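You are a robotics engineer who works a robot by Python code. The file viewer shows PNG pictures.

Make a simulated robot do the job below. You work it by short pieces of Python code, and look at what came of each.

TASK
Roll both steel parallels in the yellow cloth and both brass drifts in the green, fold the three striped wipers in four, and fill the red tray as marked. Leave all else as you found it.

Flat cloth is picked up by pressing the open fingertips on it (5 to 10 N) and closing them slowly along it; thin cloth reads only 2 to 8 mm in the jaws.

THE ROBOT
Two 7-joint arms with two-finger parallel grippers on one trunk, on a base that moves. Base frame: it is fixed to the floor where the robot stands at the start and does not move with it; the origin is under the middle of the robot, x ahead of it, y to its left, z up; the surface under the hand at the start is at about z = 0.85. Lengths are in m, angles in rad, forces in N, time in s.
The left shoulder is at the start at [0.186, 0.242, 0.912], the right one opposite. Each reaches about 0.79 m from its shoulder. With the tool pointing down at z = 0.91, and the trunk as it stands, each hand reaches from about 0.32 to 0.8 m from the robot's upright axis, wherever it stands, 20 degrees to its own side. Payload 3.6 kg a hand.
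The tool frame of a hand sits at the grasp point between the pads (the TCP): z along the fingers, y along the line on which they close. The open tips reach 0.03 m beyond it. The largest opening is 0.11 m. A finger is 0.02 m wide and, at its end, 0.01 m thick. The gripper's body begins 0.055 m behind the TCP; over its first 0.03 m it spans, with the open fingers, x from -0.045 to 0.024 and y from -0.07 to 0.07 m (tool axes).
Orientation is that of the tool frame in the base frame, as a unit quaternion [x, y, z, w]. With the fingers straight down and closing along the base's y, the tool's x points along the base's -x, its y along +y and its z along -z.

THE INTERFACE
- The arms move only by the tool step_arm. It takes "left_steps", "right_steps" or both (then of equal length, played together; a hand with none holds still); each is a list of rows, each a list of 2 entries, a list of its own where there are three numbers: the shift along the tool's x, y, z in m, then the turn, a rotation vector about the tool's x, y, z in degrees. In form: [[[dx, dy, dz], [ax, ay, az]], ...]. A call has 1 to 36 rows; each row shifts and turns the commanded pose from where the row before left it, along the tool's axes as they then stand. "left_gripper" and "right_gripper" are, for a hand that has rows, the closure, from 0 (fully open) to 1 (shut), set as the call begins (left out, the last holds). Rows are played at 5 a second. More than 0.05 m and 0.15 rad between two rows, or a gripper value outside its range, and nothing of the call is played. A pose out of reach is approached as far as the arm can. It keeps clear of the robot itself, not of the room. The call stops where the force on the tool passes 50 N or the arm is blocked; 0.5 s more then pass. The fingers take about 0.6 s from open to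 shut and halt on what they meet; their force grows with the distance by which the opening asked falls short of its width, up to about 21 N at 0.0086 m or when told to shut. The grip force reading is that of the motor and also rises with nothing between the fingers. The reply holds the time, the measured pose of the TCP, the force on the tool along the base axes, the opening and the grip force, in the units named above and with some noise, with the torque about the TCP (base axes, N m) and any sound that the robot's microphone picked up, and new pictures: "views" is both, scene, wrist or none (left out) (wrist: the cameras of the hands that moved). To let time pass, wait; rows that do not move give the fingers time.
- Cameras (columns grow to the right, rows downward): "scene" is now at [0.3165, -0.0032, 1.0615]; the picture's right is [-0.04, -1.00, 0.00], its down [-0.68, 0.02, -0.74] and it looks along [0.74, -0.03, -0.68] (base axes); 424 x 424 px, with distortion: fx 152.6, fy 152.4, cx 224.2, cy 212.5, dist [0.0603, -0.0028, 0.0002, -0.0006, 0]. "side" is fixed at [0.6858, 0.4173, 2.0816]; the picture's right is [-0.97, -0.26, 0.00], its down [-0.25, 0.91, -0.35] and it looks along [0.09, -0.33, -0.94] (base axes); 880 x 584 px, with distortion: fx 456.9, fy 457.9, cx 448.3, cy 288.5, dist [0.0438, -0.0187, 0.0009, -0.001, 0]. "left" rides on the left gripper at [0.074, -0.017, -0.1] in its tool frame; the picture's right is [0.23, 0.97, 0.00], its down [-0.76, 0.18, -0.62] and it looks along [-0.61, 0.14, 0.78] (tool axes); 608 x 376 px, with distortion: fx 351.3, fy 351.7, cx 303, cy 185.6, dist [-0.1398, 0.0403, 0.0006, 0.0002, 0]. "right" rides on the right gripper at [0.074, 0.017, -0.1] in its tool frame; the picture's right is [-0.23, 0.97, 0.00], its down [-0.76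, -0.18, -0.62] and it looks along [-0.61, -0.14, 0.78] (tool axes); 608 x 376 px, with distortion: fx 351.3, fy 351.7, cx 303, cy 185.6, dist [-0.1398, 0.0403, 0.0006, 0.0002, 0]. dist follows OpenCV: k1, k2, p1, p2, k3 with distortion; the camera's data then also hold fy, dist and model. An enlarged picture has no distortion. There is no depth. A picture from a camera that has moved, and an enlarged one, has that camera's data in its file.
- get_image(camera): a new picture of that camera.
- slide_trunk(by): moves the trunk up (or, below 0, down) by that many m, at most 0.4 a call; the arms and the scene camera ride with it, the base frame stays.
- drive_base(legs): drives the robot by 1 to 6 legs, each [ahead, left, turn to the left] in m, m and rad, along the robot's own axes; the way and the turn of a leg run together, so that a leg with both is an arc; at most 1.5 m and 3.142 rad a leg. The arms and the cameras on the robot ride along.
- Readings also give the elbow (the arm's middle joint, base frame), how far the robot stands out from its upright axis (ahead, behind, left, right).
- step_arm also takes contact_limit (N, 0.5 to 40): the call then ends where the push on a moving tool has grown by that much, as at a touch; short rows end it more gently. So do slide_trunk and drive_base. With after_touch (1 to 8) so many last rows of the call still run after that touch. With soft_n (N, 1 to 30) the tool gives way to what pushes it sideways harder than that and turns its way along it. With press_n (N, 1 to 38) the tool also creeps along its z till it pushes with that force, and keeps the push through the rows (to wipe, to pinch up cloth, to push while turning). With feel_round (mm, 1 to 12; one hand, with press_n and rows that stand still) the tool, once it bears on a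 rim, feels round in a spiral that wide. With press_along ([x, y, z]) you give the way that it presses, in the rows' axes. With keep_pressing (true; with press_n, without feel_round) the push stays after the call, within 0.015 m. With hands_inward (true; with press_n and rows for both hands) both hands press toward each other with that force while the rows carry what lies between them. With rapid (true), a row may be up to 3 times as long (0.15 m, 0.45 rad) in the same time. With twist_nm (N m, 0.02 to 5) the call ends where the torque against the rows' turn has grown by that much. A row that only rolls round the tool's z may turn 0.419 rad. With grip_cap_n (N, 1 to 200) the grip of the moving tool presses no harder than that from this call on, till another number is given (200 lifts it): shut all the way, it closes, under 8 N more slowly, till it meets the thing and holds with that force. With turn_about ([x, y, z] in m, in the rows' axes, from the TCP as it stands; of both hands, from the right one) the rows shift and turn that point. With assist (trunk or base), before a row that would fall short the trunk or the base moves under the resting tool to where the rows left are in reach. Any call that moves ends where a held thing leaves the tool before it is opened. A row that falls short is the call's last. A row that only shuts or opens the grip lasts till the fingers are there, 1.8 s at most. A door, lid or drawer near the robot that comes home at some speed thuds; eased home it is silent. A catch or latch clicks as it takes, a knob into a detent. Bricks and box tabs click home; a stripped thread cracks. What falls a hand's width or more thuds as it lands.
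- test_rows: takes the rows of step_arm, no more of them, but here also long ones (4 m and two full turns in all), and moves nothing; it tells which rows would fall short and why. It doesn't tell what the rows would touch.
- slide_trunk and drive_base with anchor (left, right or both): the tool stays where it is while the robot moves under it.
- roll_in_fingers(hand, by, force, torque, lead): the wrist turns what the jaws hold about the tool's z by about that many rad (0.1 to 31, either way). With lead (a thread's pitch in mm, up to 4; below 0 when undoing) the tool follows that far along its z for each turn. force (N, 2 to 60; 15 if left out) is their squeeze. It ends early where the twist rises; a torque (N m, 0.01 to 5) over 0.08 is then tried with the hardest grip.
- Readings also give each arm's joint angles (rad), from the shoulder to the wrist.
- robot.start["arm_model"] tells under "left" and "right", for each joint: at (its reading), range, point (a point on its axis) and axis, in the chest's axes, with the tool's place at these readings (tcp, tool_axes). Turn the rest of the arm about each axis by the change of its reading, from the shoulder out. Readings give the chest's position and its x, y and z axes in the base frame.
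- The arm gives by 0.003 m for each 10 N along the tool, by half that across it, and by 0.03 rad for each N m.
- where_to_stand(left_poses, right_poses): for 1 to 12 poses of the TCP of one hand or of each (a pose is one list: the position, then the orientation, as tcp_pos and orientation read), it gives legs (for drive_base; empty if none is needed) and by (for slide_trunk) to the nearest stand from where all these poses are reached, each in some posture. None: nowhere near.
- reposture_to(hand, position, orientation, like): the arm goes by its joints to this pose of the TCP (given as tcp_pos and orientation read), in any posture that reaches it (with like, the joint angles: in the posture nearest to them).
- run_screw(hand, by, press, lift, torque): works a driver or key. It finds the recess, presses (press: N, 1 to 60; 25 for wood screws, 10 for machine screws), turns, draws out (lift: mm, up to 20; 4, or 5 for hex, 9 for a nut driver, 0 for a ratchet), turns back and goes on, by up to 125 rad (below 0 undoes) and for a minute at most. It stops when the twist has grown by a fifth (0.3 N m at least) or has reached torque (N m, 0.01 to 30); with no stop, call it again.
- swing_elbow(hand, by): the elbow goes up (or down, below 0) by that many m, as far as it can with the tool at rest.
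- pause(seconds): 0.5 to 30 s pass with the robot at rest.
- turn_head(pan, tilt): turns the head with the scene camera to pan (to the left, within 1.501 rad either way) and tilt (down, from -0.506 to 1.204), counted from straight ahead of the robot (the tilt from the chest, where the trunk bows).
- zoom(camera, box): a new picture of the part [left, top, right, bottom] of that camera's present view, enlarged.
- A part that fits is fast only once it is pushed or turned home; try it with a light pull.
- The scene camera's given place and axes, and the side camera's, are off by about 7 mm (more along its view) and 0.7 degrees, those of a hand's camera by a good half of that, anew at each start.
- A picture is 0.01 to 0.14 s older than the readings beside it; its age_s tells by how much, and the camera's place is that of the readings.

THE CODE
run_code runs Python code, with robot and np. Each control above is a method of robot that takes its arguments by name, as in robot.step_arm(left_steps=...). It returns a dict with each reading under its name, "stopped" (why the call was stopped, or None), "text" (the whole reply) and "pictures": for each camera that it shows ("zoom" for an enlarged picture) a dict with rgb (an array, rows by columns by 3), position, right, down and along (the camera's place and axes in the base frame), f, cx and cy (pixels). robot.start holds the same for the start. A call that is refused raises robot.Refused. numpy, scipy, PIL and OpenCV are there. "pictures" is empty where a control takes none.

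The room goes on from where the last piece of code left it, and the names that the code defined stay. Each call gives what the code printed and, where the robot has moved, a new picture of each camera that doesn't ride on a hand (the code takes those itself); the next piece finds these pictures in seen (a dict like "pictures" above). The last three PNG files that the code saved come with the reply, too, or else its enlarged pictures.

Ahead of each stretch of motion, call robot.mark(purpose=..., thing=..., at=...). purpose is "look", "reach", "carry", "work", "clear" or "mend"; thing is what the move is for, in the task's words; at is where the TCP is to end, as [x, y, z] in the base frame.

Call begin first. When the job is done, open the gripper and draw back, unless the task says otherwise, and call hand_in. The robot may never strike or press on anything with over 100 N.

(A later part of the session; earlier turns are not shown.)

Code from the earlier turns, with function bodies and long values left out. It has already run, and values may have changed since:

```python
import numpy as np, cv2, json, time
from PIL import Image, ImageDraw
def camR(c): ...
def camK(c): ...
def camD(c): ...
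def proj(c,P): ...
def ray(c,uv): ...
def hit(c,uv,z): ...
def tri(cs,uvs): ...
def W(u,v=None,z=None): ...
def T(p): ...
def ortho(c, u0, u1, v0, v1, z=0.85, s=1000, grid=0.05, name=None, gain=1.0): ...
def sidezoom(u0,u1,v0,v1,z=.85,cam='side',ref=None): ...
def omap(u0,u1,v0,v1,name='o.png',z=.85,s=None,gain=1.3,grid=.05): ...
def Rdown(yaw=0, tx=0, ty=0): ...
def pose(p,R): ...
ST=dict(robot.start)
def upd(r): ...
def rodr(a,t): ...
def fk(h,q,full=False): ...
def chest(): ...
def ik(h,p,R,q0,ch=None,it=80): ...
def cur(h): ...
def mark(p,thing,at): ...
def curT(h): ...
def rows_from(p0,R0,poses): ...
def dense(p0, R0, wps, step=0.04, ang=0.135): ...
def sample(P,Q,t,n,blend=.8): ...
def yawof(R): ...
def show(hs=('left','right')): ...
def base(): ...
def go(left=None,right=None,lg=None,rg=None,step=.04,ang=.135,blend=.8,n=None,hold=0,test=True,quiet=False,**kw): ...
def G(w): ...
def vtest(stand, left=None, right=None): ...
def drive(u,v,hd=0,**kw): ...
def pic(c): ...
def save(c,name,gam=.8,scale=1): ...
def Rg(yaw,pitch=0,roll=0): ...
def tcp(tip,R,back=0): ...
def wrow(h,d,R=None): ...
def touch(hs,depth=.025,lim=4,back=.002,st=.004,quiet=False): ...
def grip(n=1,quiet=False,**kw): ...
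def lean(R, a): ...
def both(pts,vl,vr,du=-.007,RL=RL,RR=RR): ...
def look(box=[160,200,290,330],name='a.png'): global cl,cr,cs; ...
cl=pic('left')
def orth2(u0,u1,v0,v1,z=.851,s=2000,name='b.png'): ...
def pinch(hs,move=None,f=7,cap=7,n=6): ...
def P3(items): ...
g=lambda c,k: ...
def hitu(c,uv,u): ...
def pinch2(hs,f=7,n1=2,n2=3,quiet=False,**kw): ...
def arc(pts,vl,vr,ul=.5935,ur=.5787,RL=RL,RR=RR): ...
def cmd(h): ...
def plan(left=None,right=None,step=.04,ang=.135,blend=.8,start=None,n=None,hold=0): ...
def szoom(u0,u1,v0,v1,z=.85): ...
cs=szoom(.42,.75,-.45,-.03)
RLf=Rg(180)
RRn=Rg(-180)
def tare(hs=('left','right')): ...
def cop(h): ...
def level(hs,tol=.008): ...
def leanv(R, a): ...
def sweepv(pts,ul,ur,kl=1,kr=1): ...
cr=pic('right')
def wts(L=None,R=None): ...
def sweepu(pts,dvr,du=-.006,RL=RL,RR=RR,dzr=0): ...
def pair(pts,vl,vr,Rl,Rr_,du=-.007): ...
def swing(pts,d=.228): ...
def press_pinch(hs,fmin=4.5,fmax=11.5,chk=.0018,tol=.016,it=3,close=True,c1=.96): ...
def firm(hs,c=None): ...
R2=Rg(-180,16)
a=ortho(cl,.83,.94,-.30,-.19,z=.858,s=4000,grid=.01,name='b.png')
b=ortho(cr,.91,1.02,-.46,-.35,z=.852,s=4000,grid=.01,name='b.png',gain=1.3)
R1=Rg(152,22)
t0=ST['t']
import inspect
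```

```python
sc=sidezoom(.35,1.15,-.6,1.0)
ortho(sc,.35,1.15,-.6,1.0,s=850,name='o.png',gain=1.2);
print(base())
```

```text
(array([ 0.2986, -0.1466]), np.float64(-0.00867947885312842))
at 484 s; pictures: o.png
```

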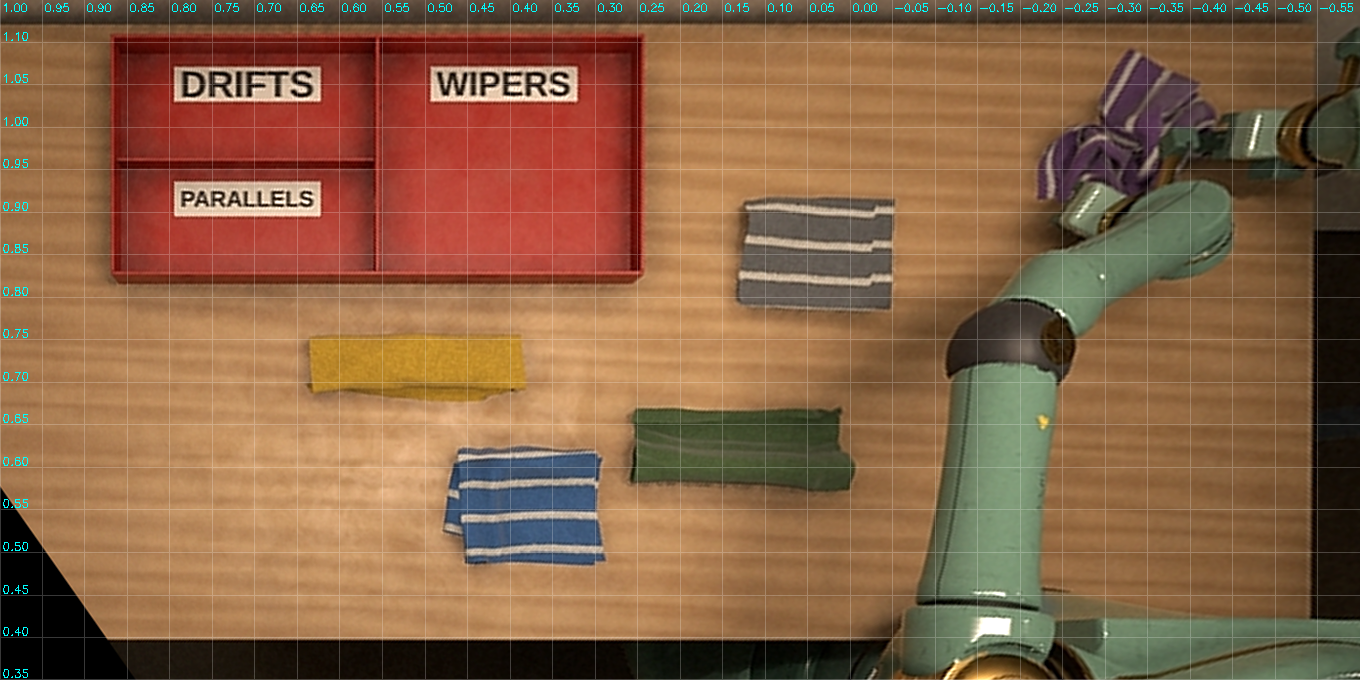

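```python
mark('carry','purple striped wiper',[.85,-.21,1.0])
go(left=[([.866,-.236,.91],Rg(152,22),.02),([.855,-.205,1.0],Rg(135,15),.03)],
   right=[([.951,-.394,.91],Rg(-180,16),.02),([.905,-.405,1.0],Rg(-165,13),.03)])
look([180,100,380,300])
```

```text
t 485.4 rows 6 {"left joints allow a turn about the tool's z of": [2.967, -3.316], "right joints allow a turn about the tool's z of": [3.316, -2.967]}
left uvz [ 0.8546 -0.2054  1.0002] yaw 135.0 z [ 0.18 -0.19 -0.96] F [ 0.4 -0.3 -0.6] open 0.002 gf 21.3 q [ 1.79  0.04 -1.86  1.2  -1.83  1.29  0.02]
right uvz [ 0.9046 -0.4051  0.9985] yaw -165.3 z [ 0.22  0.06 -0.97] F [-0.5 -0.3  0. ] open 0.0026 gf 7.4 q [ 1.8   0.66 -1.88  1.35 -1.9   1.35  0.04]
at 485 s; pictures: scene, side, a.png
```

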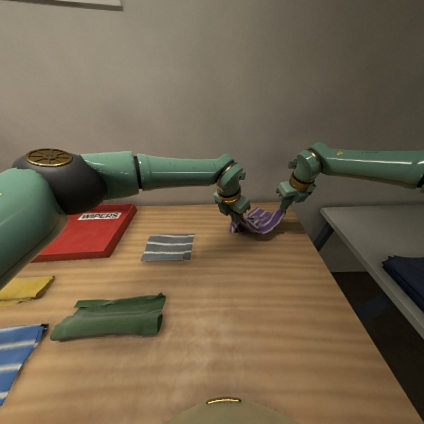

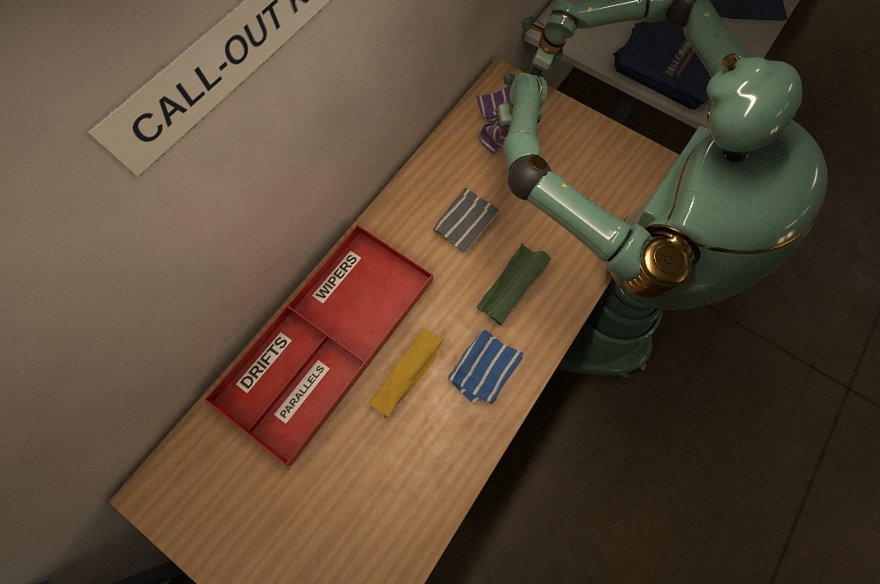

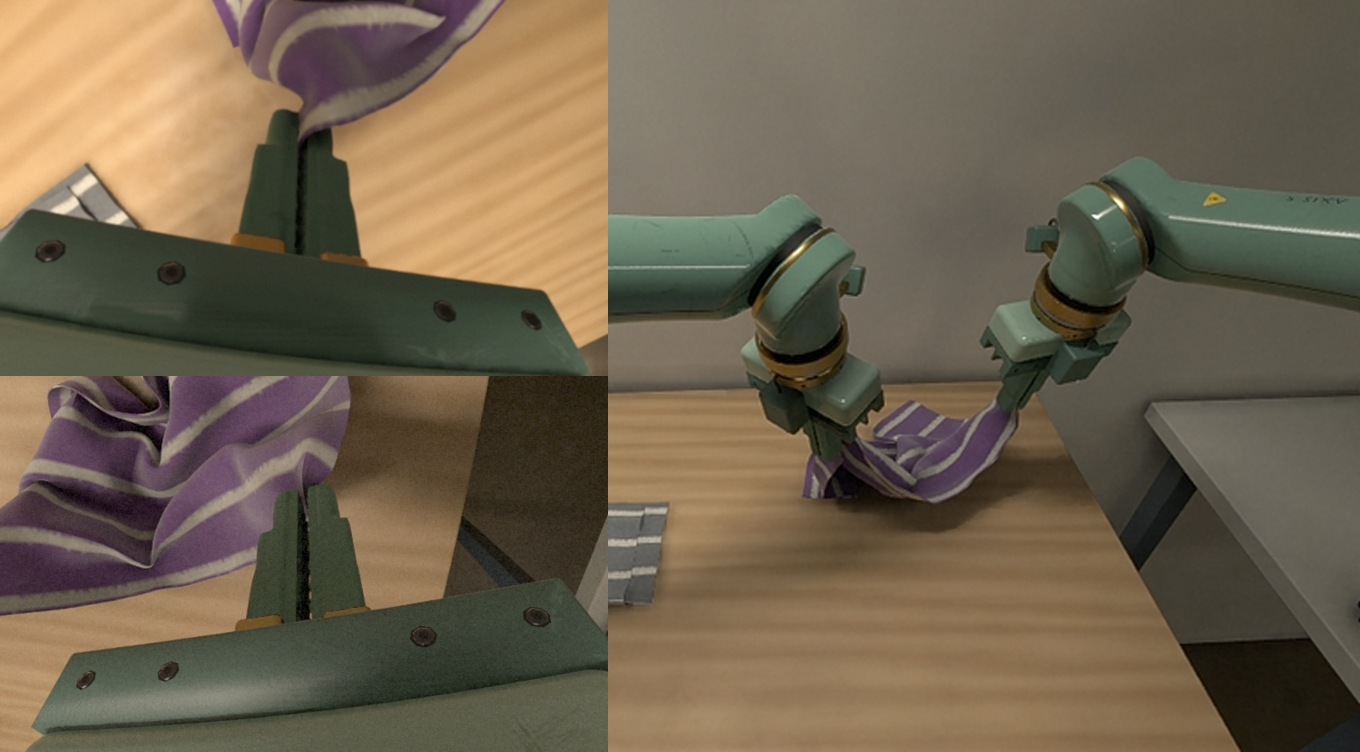

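```python
RLp=Rg(135,0);RRp=Rg(-175,0)
mark('carry','purple striped wiper',[.84,-.06,1.19])
go(left=[([.85,-.135,1.12],lean(RLp,12),.035),([.84,-.06,1.19],lean(RLp,12),.035)],
   right=[([.865,-.395,1.12],lean(RRp,12),.035),([.833,-.34,1.19],lean(RRp,12),.035)],hold=2)
look([130,70,350,290])
```

```text
t 487.8 rows 9 {'left_mean force': [0.22, 0.0, -0.58], 'right_mean force': [-0.65, -0.02, -0.13], "left joints allow a turn about the tool's z of": [2.618, -3.316], "right joints allow a turn about the tool's z of": [2.793, -3.142]}
left uvz [ 0.8395 -0.0611  1.1898] yaw 134.6 z [ 0.21  0.   -0.98] F [ 0.5 -0.2 -0.7] open 0.002 gf 20.7 q [ 2.26  0.34 -1.91  1.45 -1.73  1.7  -0.27]
right uvz [ 0.8332 -0.3401  1.1898] yaw -174.6 z [ 0.21 -0.   -0.98] F [-0.5 -0.4 -0.2] open 0.0026 gf 6.9 q [ 2.23  0.61 -1.86  1.58 -1.85  1.78  0.27]
at 488 s; pictures: scene, side, a.png
```

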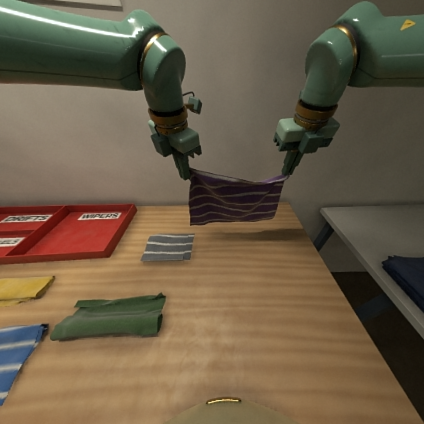

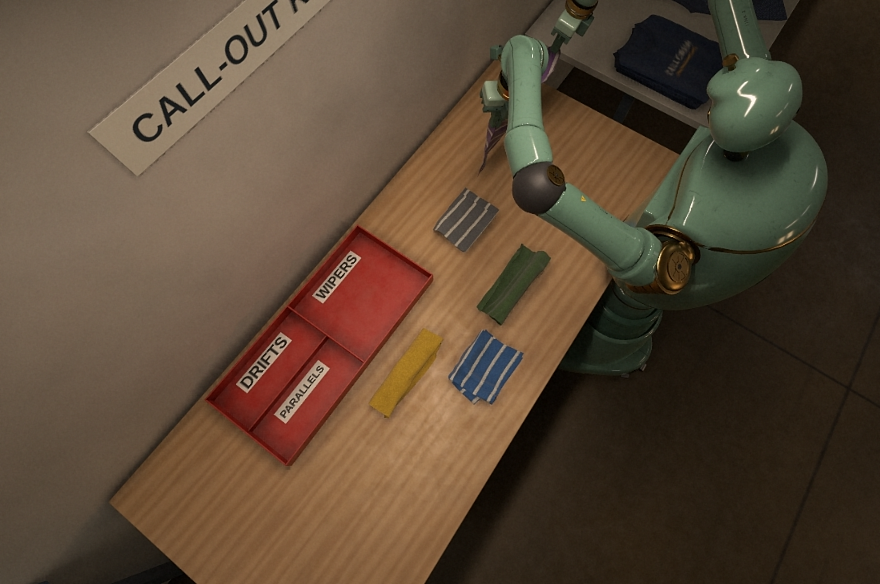

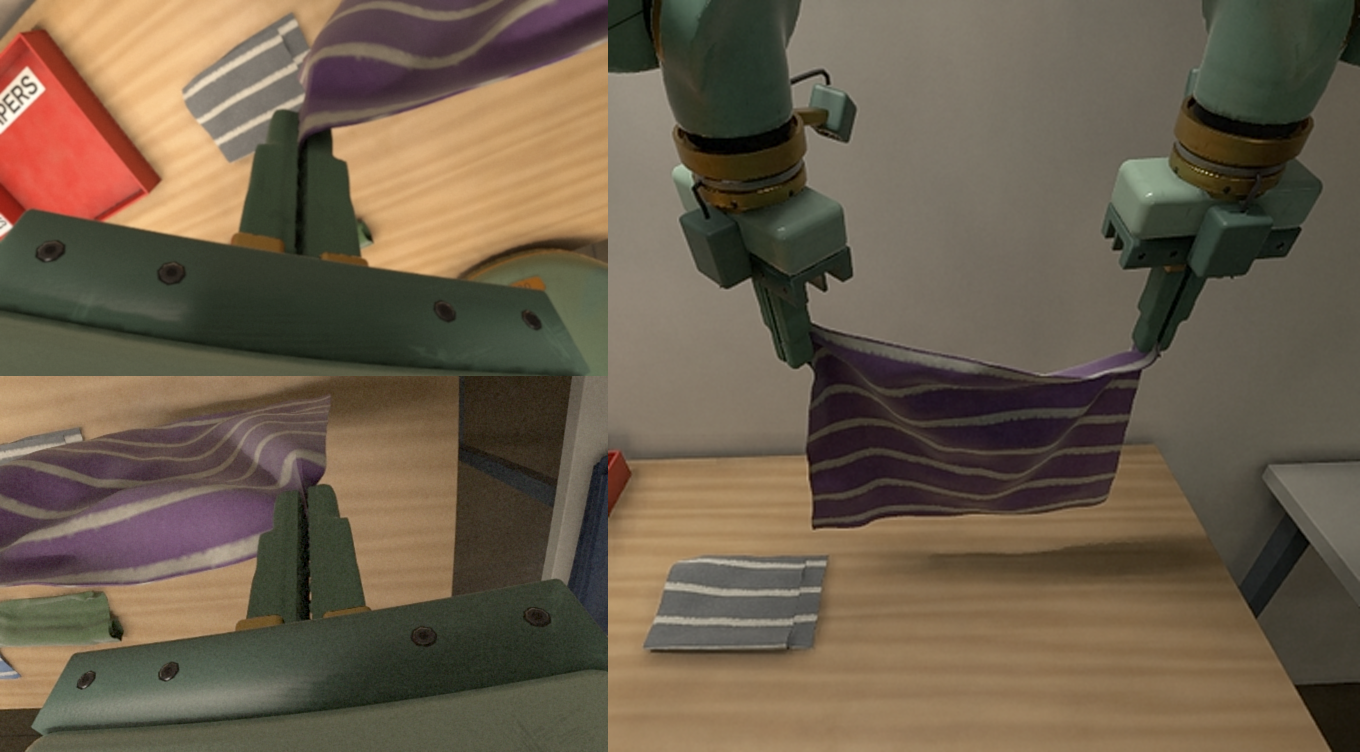

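```python
k=424/752
def sp(x,y): return [(x-608)*cs['rgb'].shape[1]/752,y*cs['rgb'].shape[0]/752]
pts=[sp(812,528),sp(1108,502),sp(812,324),sp(1150,352),sp(960,518),sp(1040,375),sp(810,400),sp(1135,390)]
for uu in(.85,.86):
    print(uu);print(np.round(hitu(cs,pts,uu),3))
sc=sidezoom(.6,1.1,-.55,.1,z=1.0);save(sc,'b.png',.7)
def lay(pts,dv,du=-.007,dul=0):
    L=[];R=[]
    for q in pts:
        u,v,z,a=q[:4];s=tuple(q[4:])
        L.append((tcp([u+dul,v,z],lean(RLp,a)),lean(RLp,a))+s);R.append((tcp([u+du,v-dv,z],lean(RRp,a)),lean(RRp,a))+s)
    return dict(left=L,right=R)
for uend,a in((.46,20),(.46,30),(.49,30)):
    d=lay([(.73,-.08,1.12,12),(.6,-.08,.98,20),(uend,-.08,.86,a)],.30)
    print(uend,a,vtest((.17,-.20,0),**d)[:400])
```

```text
0.85
[[ 0.85  -0.043  0.952]
 [ 0.85  -0.358  0.978]
 [ 0.85  -0.078  1.185]
 [ 0.85  -0.354  1.154]
 [ 0.85  -0.201  0.96 ]
 [ 0.85  -0.264  1.134]
 [ 0.85  -0.065  1.114]
 [ 0.85  -0.351  1.117]]
0.86
[[ 0.86  -0.04   0.941]
 [ 0.86  -0.363  0.967]
 [ 0.86  -0.076  1.18 ]
 [ 0.86  -0.359  1.148]
 [ 0.86  -0.203  0.949]
 [ 0.86  -0.267  1.128]
 [ 0.86  -0.063  1.108]
 [ 0.86  -0.356  1.11 ]]
0.46 20 right hand would fall short: row 3 (row 3: joint 4 at its end (1 is at the shoulder); short by 0.088 m and 0.0 rad; the last pose is in reach with the trunk moved by 0.05 m; with assist the robot looks for a place from which the rows are in reach)
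0.46 30 left hand would fall short: row 3 (row 3: joint 3, 4, 5 at its end (1 is at the shoulder); short by 0.049 m and 0.052 rad; the last pose is in reach with the trunk moved by 0.05 m; with assist the robot looks for a place from which the rows are in reach)
right hand would fall short: row 3 (row 3: joint 4 at its end (1 is at the shoulder); short by 0.116 m and 0.105 rad; the last pose is in reach w
0.49 30 left hand would fall short: row 3 (row 3: joint 3, 5 at its end (1 is at the shoulder); short by 0.038 m and 0.035 rad; another posture of the arm reaches the last pose; with assist the robot looks for a place from which the rows are in reach)
right hand would fall short: row 3 (row 3: joint 4, 5 at its end (1 is at the shoulder); short by 0.078 m and 0.07 rad; the last pose is in reach with the t
at 489 s; pictures: scene, side, b.png
```

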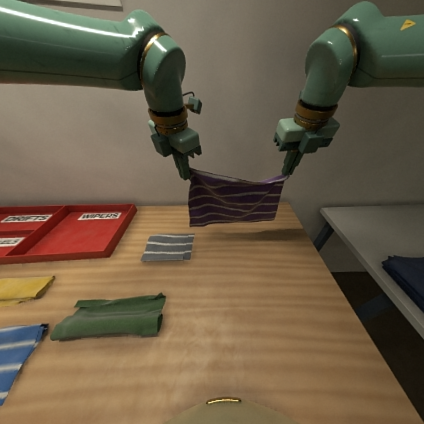

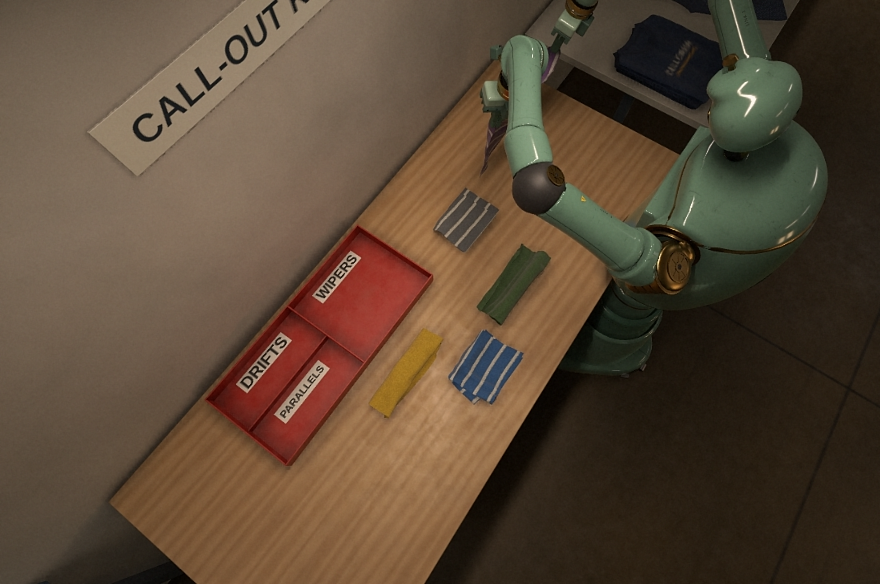

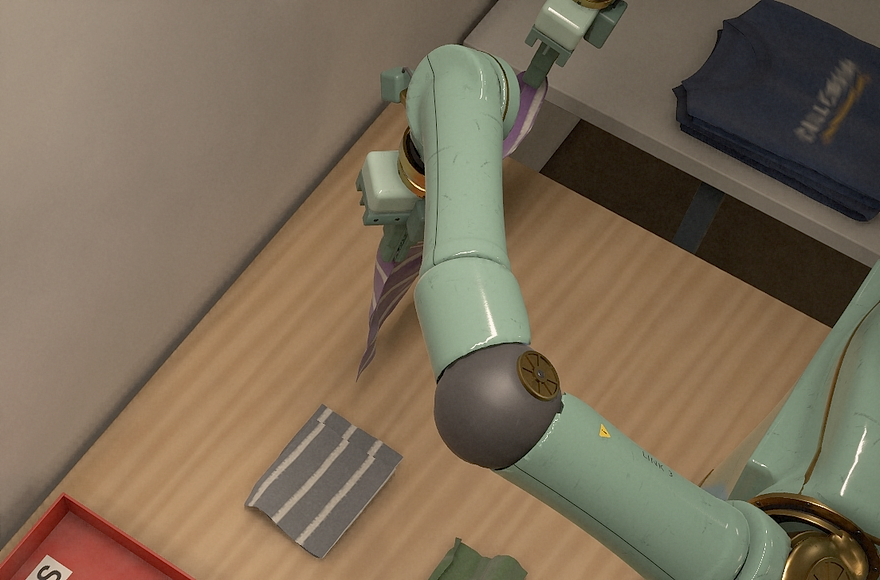

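```python
def tri(obs):
    A=np.zeros((3,3));b=np.zeros(3)
    for c,uv in obs:
        d=ray(c,[uv])[0];d=d/np.linalg.norm(d);M=np.eye(3)-np.outer(d,d);A+=M;b+=M@np.array(c['position'])
    return T(np.linalg.solve(A,b))
print('left bottom',tri([(cs,sp(812,528)),(sc,[359,380])]))
print('right bottom',tri([(cs,sp(1108,502)),(cr,[330,396-376])]))
for uend,a in((.46,0),(.47,5),(.48,10)):
    d=lay([(.72,-.08,1.12,8),(.6,-.08,.98,5),(uend,-.08,.86,a)],.30)
    print(uend,a,vtest((.17,-.20,0),**d)[:400])
save(cr,'b.png',.6,2)
```

```text
left bottom [ 0.8572 -0.0447  0.9513]
right bottom [ 0.8787 -0.3696  0.9495]
0.46 0 every row is in reach
0.47 5 every row is in reach
0.48 10 every row is in reach
at 489 s; pictures: scene, side, b.png
```

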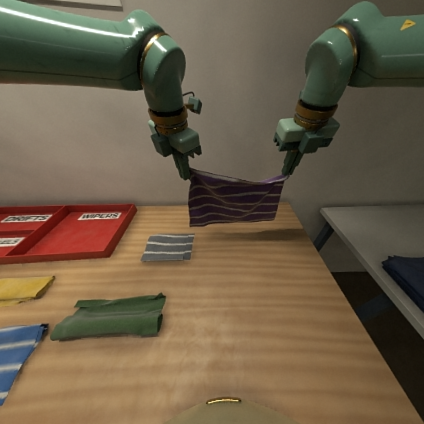

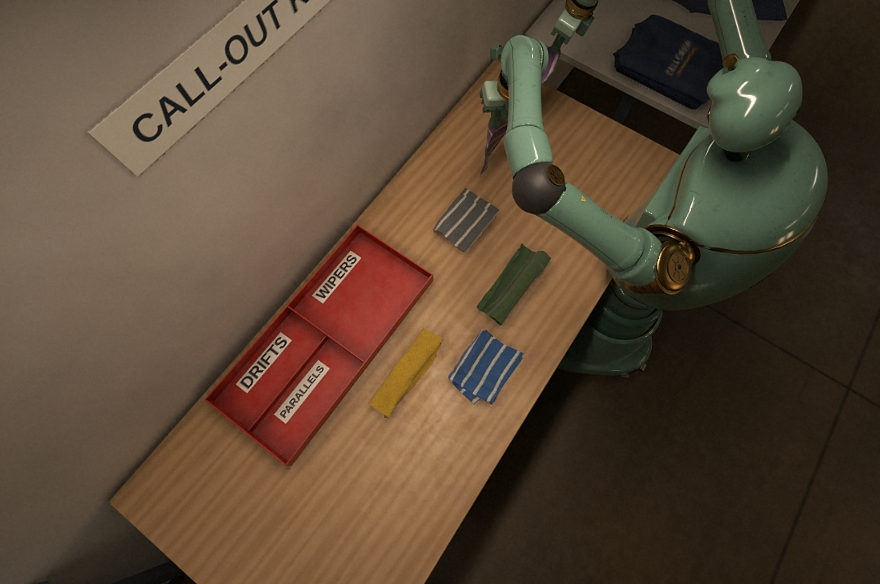

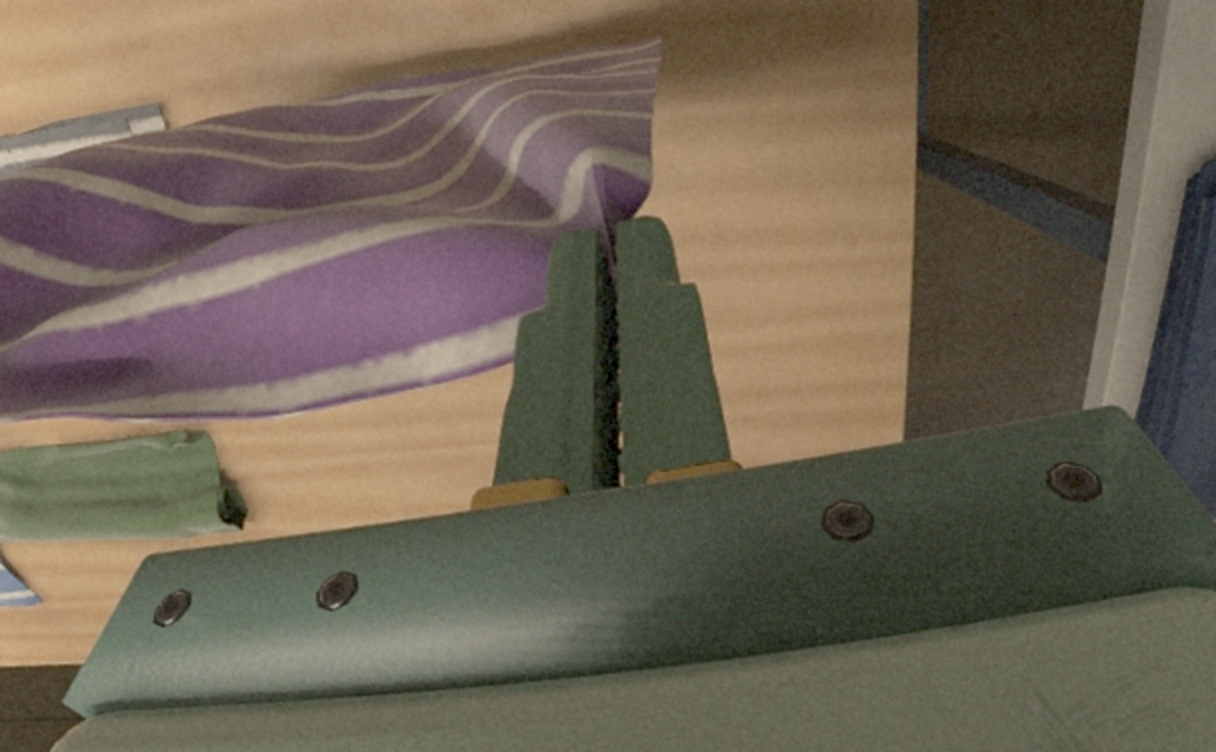

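```python
tri2=tri
def P3(items):
    obs=[(i[0],np.array(i[1],float)/(i[2] if len(i)>2 else 1)) for i in items]
    P=tri2(obs);e=[np.linalg.norm(proj(c,W(P)[None])[0]-uv) for c,uv in obs];return P.round(4),np.round(e,1)
mark('carry','purple striped wiper',[.47,-.06,.888])
drive(.17,-.20,0);show()
d=lay([(.732,-.068,1.085,8,.035),(.70,-.062,1.045,7,.03),(.50,-.06,.878,3,.03),(.47,-.058,.859,3,.02)],.293)
go(**d)
look([110,190,350,424])
```

```text
base [ 0.1689 -0.206 ] 0.3 None
left uvz [ 0.711  -0.1105  1.1898] yaw 135.1 z [ 0.21  0.01 -0.98] F [ 0.5 -0.3 -0.8] open 0.002 gf 20.7 q [ 2.26  0.35 -1.91  1.45 -1.73  1.7  -0.27]
right uvz [ 0.7081 -0.3899  1.1896] yaw -173.9 z [ 0.21 -0.   -0.98] F [-0.5 -0.6 -0.1] open 0.0026 gf 6.9 q [ 2.23  0.61 -1.86  1.58 -1.85  1.78  0.27]
t 495.5 rows 15 {"left joints allow a turn about the tool's z of": [4.014, -2.793], "right joints allow a turn about the tool's z of": [2.094, -4.887]}
left uvz [ 0.4676 -0.057   0.8889] yaw 135.0 z [ 0.05 -0.   -1.  ] F [ 0.5 -1.7 -0.1] open 0.002 gf 21.0 q [ 1.72  0.61 -2.2   2.36 -2.46  1.35  0.7 ]
right uvz [ 0.461  -0.3504  0.889 ] yaw -175.0 z [ 0.06  0.01 -1.  ] F [-0.4  1.2  0.2] open 0.0028 gf 7.5 q [ 1.61  0.65 -2.1   2.39 -2.54  1.48  1.34]
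at 496 s; pictures: scene, side, a.png
```

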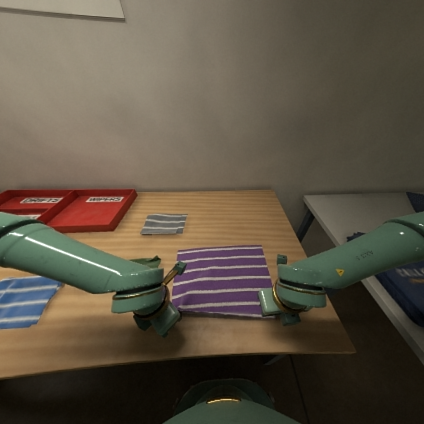

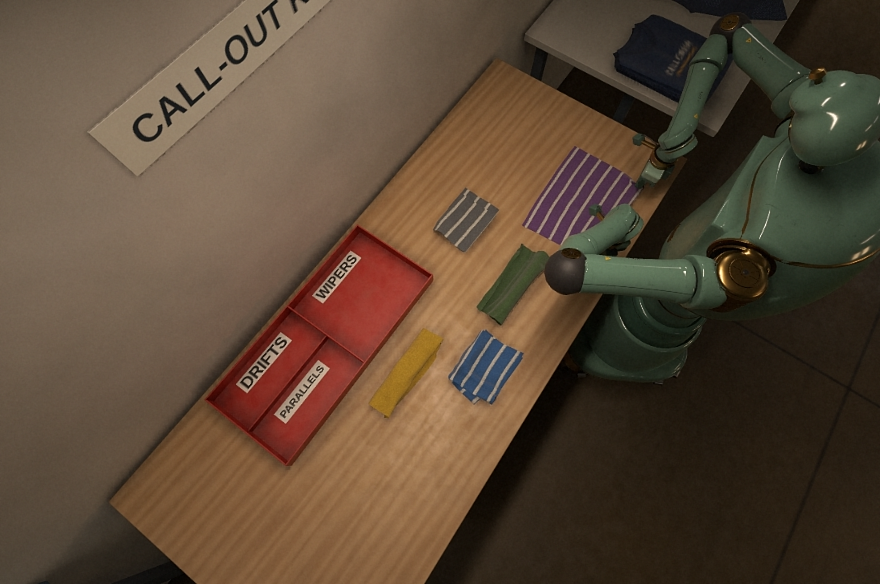

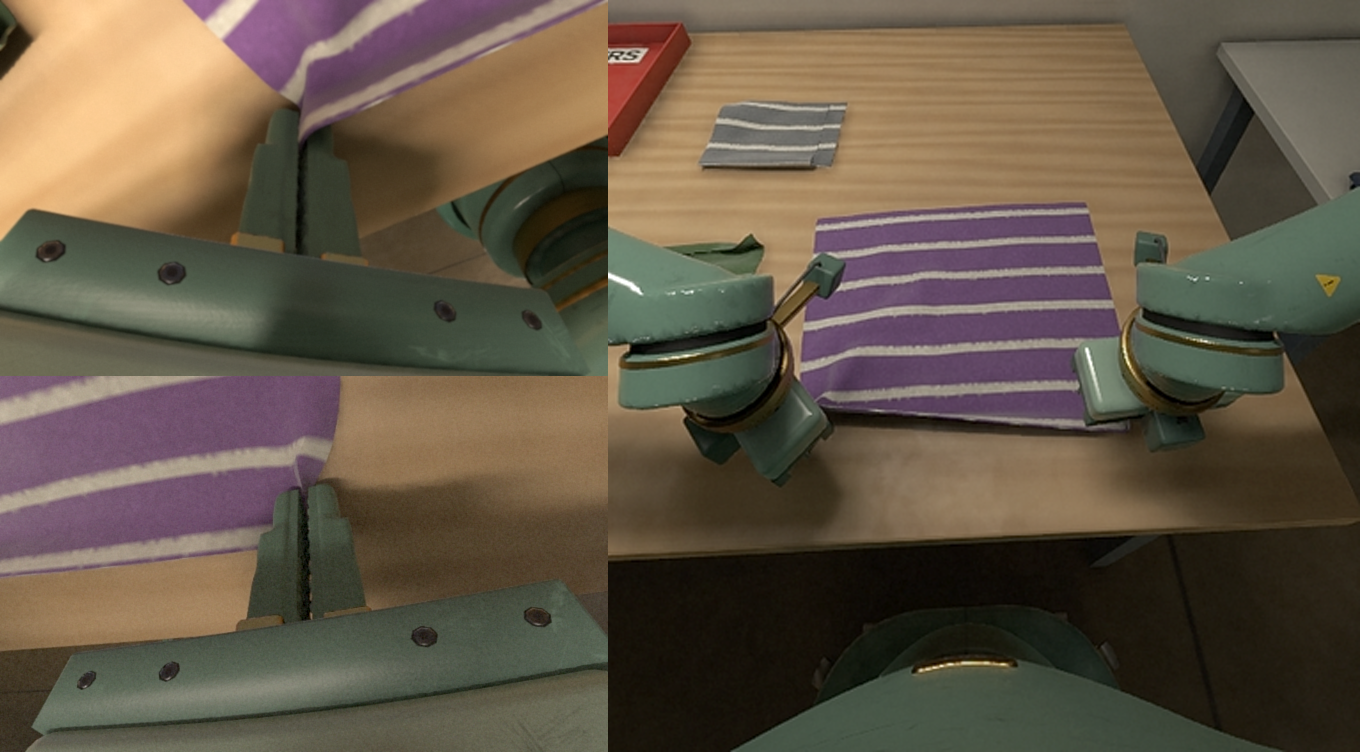

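```python
mark('clear','purple striped wiper',[.47,-.04,.96])
go(left=[([.465,-.054,.885],lean(RLp,3))],right=[([.460,-.352,.884],lean(RRp,3))],lg=G(.022),rg=G(.04),n=2,quiet=True)
go(left=[([.452,-.040,.895],lean(RLp,2),.02),([.47,-.04,.96],Rg(155))],right=[([.458,-.354,.90],lean(RRp,2),.02),([.462,-.35,.96],RRn)])
look([110,190,350,424])
sc=sidezoom(.38,.8,-.45,.05);ortho(sc,.38,.8,-.45,.05,s=1600,name='o.png',gain=1.3);
```

```text
t 497.5 rows 4 {"left joints allow a turn about the tool's z of": [4.014, -2.793], "right joints allow a turn about the tool's z of": [2.269, -4.712]}
left uvz [ 0.4705 -0.0396  0.96  ] yaw 155.2 z [-0.  0. -1.] F [ 0.1 -0.1 -0.5] open 0.022 gf 0.0 q [ 1.84  0.76 -2.04  2.45 -2.21  1.49  0.82]
right uvz [ 0.4619 -0.3497  0.96  ] yaw -179.7 z [ 0.  0. -1.] F [-0.6 -0.2  0. ] open 0.0397 gf 0.0 q [ 1.75  0.7  -1.94  2.46 -2.27  1.58  1.3 ]
at 497 s; pictures: scene, side, a.png, o.png
```

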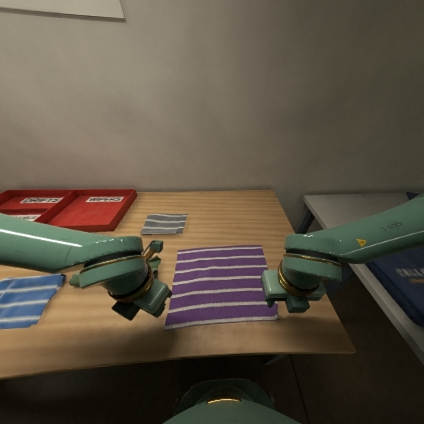

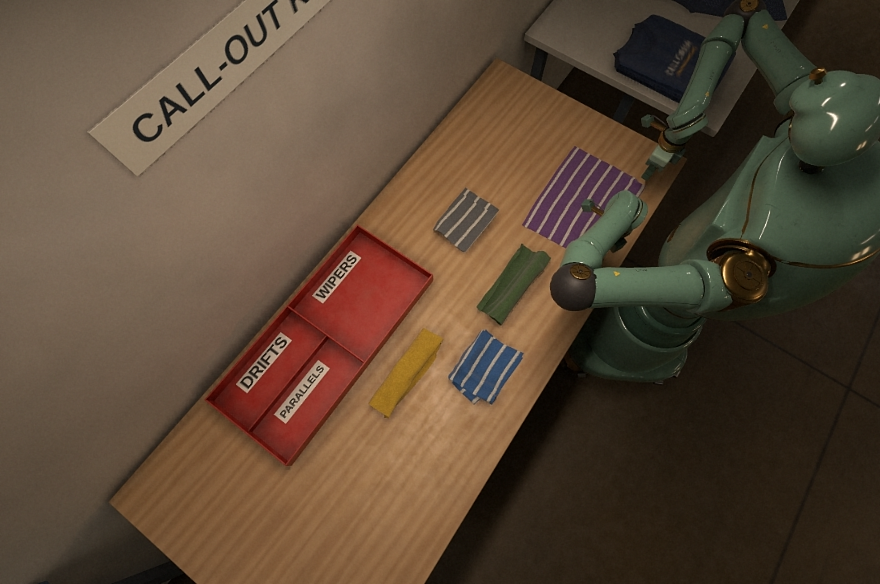

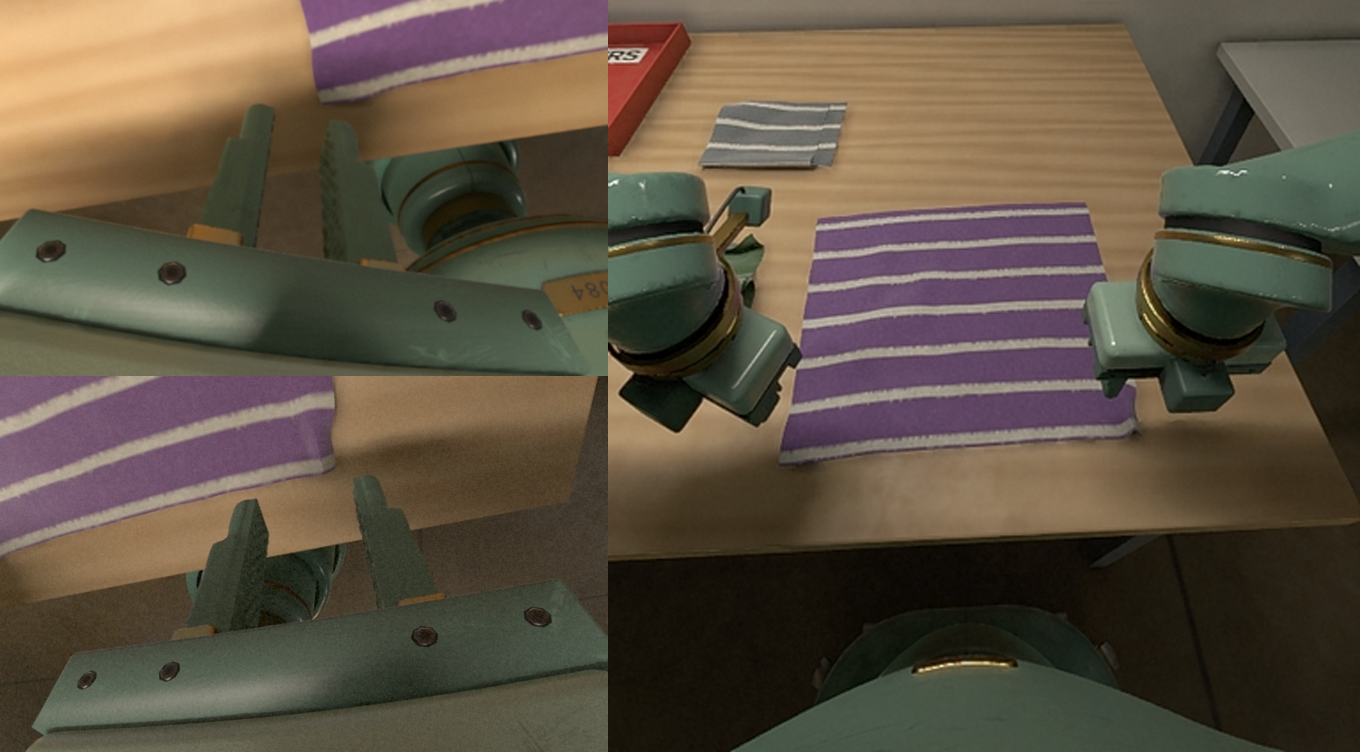

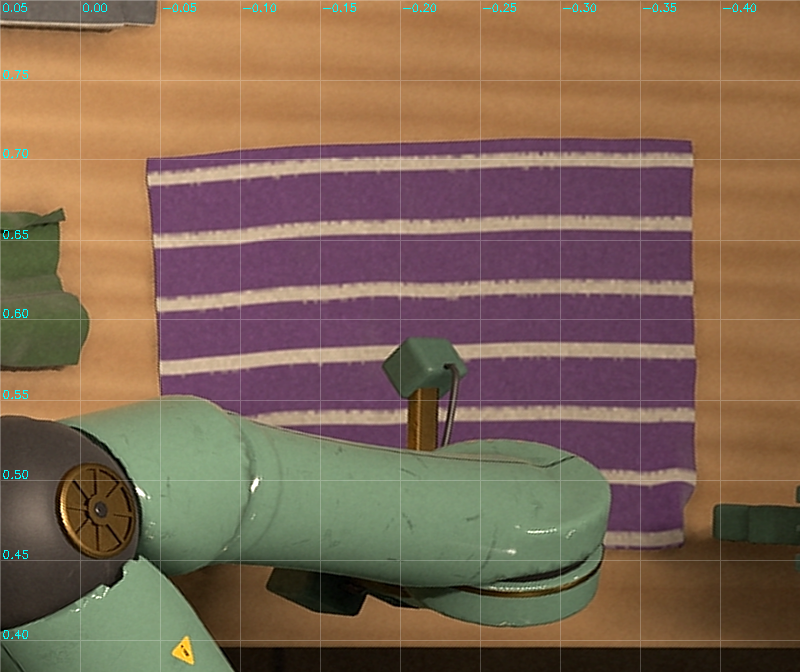

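```python
ortho(cs,.40,.76,-.42,0,z=.851,s=1900,name='o.png',gain=1.3);
print('scene',T(hit(cs,[sp(817,218),sp(1087,203),sp(779,464),sp(1134,434),sp(950,208),sp(958,447),sp(1136,392)],.851)).round(4))
print('left',T(hit(cl,[[321,102],[301,0],[600,50]],.851)).round(4))
print('right',T(hit(cr,[[333,468-376],[335,400-376],[5,555-376]],.851)).round(4))
```

```text
scene [[ 0.6844 -0.0339  0.851 ]
 [ 0.6961 -0.3752  0.851 ]
 [ 0.4326 -0.0486  0.851 ]
 [ 0.4449 -0.3645  0.851 ]
 [ 0.694  -0.1998  0.851 ]
 [ 0.4401 -0.205   0.851 ]
 [ 0.4787 -0.376   0.851 ]]
left [[ 0.446  -0.0451  0.851 ]
 [ 0.5092 -0.0451  0.851 ]
 [ 0.4504 -0.2262  0.851 ]]
right [[ 0.4431 -0.3662  0.851 ]
 [ 0.4841 -0.3747  0.851 ]
 [ 0.435  -0.0932  0.851 ]]
at 497 s; pictures: o.png
```

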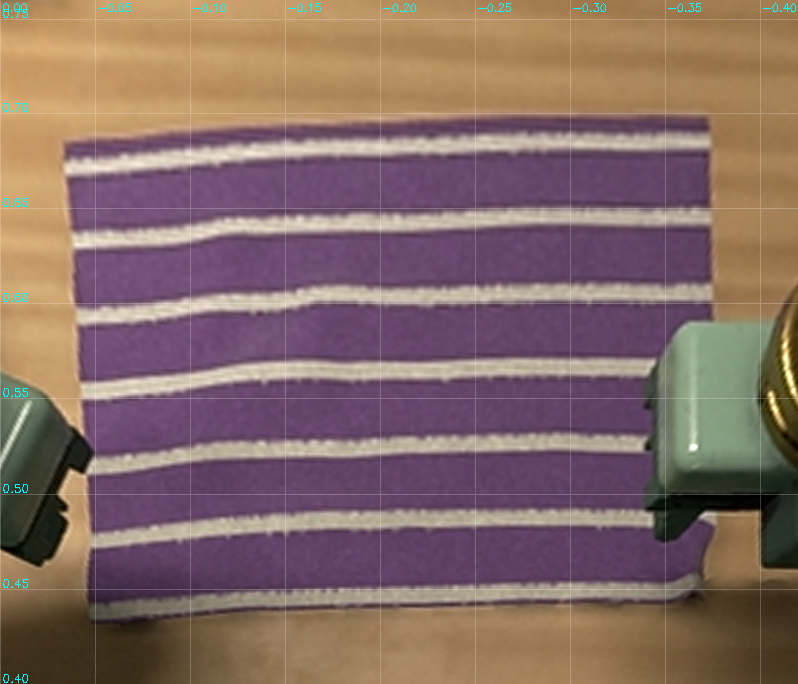

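```python
mark('reach','purple striped wiper',[.688,-.205,.881])
go(left=[([.60,-.10,.965],RLf),([.688,-.205,.93],RLf),([.688,-.205,.912],RLf,.02)],
   right=[([.46,-.27,.955],RRn),([.458,-.216,.93],RRn),([.458,-.216,.912],RRn,.02)],lg=G(.043),rg=G(.043))
tare();look([110,190,350,424])
ortho(cl,.62,.76,-.36,-.06,z=.851,s=3000,grid=.01,name='o.png',gain=1.0);
ortho(cr,.41,.55,-.36,-.06,z=.851,s=3000,grid=.01,name='p.png',gain=1.5);
```

```text
t 499.7 rows 9 {"left joints allow a turn about the tool's z of": [3.665, -2.618], "right joints allow a turn about the tool's z of": [1.92, -4.887]}
left uvz [ 0.6878 -0.2066  0.9119] yaw 179.7 z [-0.  0. -1.] F [ 0.2 -0.2 -0.4] open 0.043 gf 0.1 q [ 1.62  0.06 -1.88  1.19 -1.95  1.49  0.69]
right uvz [ 0.4583 -0.2157  0.9114] yaw 179.9 z [-0. -0. -1.] F [-0.3 -0.2  0.2] open 0.0427 gf 0.0 q [ 1.58  0.2  -1.9   2.12 -2.33  1.6   1.5 ]
at 500 s; pictures: scene, side, a.png, o.png, p.png
```

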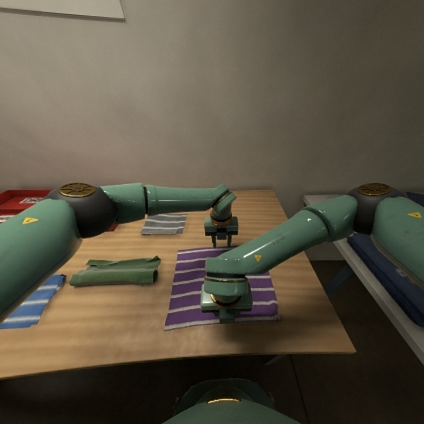

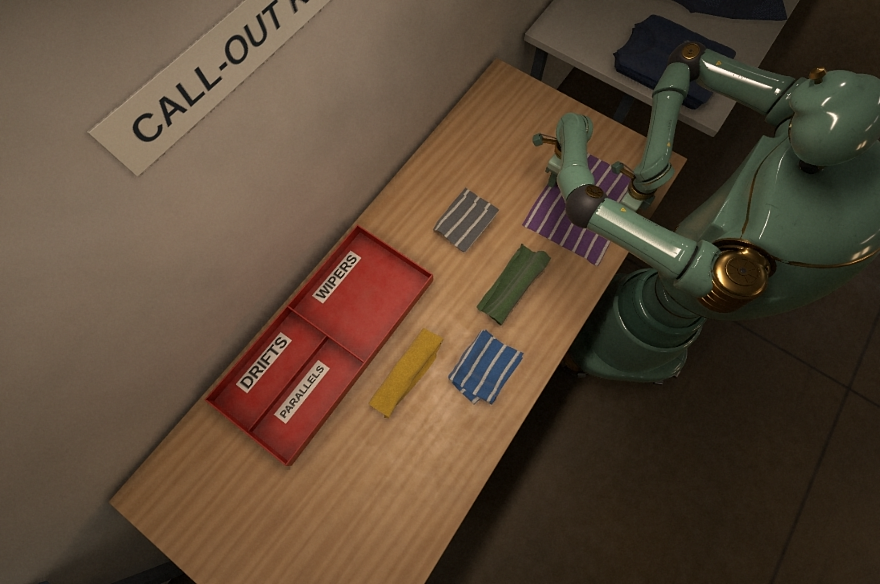

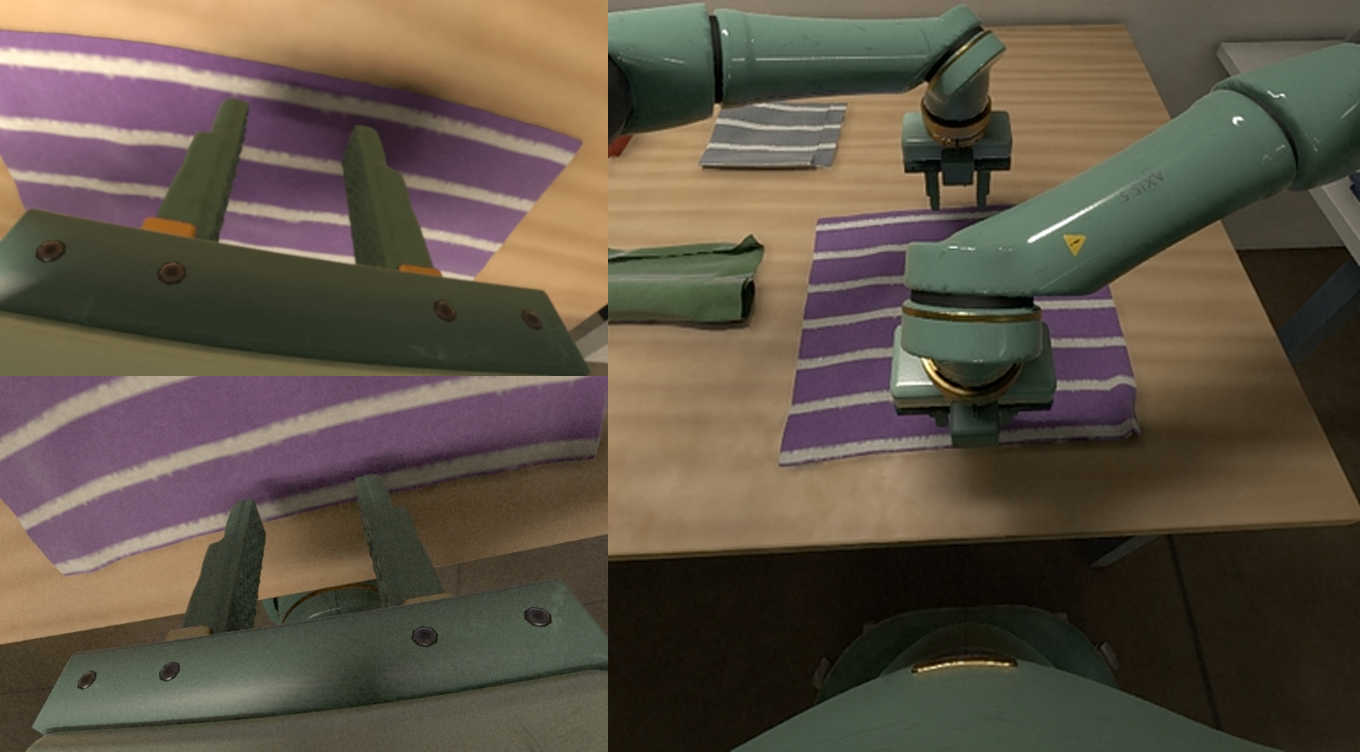

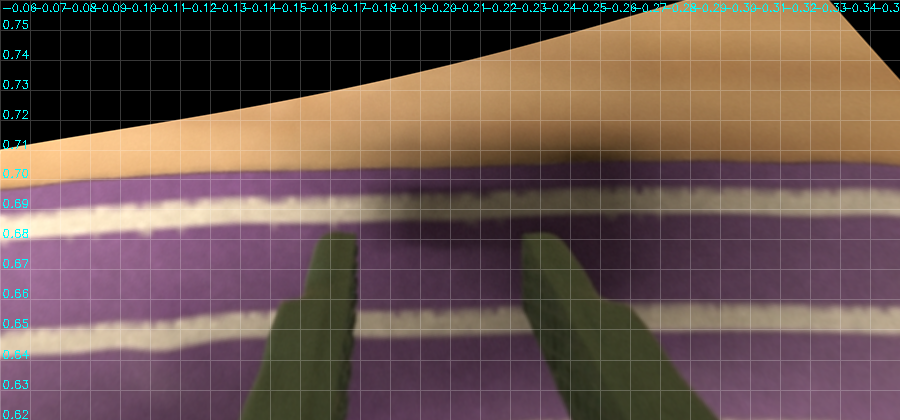

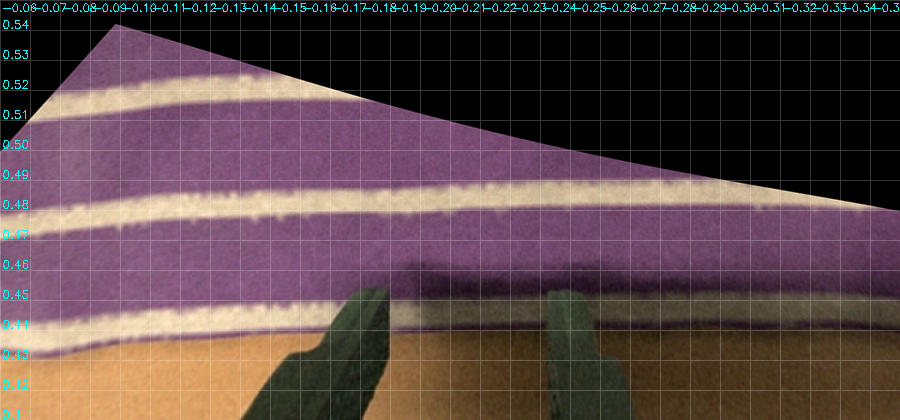

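```python
print('left',T(hit(cl,[[582,142],[0,152],[22,205],[540,196],[478,275]],.851)).round(4))
print('right',T(hit(cr,[[63,574-376],[598,457-376],[3,500-376],[604,400-376]],.851)).round(4))
# fingertip centres as seen
for h,c,px in(('left',cl,[[247,101],[356,126]]),('right',cr,[[254,501-376],[357,479-376]])):
    p,R=curT(h);print(h,T(hit(c,px,p[2]-.03)).round(4),p)
```

```text
left [[ 0.7038 -0.367   0.851 ]
 [ 0.621  -0.0343  0.851 ]
 [ 0.5779 -0.0362  0.851 ]
 [ 0.6621 -0.367   0.851 ]
 [ 0.5804 -0.3693  0.851 ]]
right [[ 0.4335 -0.0537  0.851 ]
 [ 0.4386 -0.3691  0.851 ]
 [ 0.4892 -0.0532  0.851 ]
 [ 0.4681 -0.3643  0.851 ]]
left [[ 0.6977 -0.18    0.8819]
 [ 0.6965 -0.2263  0.8819]] [ 0.6878 -0.2066  0.9119]
right [[ 0.4672 -0.1983  0.8814]
 [ 0.4671 -0.2417  0.8814]] [ 0.4583 -0.2157  0.9114]
at 500 s; pictures: none, as the robot has not moved
```

```python
go(left=[([.689,-.205,.887],RLf,.02),([.689,-.205,.8797],RLf,.006)],right=[([.457,-.217,.887],RRn,.02),([.457,-.217,.8797],RRn,.006)])
press_pinch(['left','right'],close=False)
for h in('left','right'):print(h,np.round(cop(h),4))
```

```text
t 500.7 rows 3 {"left joints allow a turn about the tool's z of": [3.665, -2.443], "right joints allow a turn about the tool's z of": [1.92, -5.061]}
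left uvz [ 0.6888 -0.2044  0.8816] yaw -179.8 z [ 0.  0. -1.] F [0.9 0.8 6.1] open 0.043 gf 0.0 q [ 1.56  0.04 -1.9   1.13 -1.97  1.44  0.7 ]
right uvz [ 0.4569 -0.2179  0.8821] yaw -179.9 z [ 0.    0.01 -1.  ] F [-0.5 -1.3  7.8] open 0.0427 gf 0.1 q [ 1.52  0.2  -1.95  2.09 -2.4   1.55  1.52]
left cop [ 6.4948 -0.0041 -0.0016] fix 0 0
right cop [ 7.6075 -0.0081 -0.008 ] fix 0 0
left [ 6.4948 -0.0041 -0.0016]
right [ 7.6075 -0.0081 -0.008 ]
at 501 s; pictures: scene, side
```

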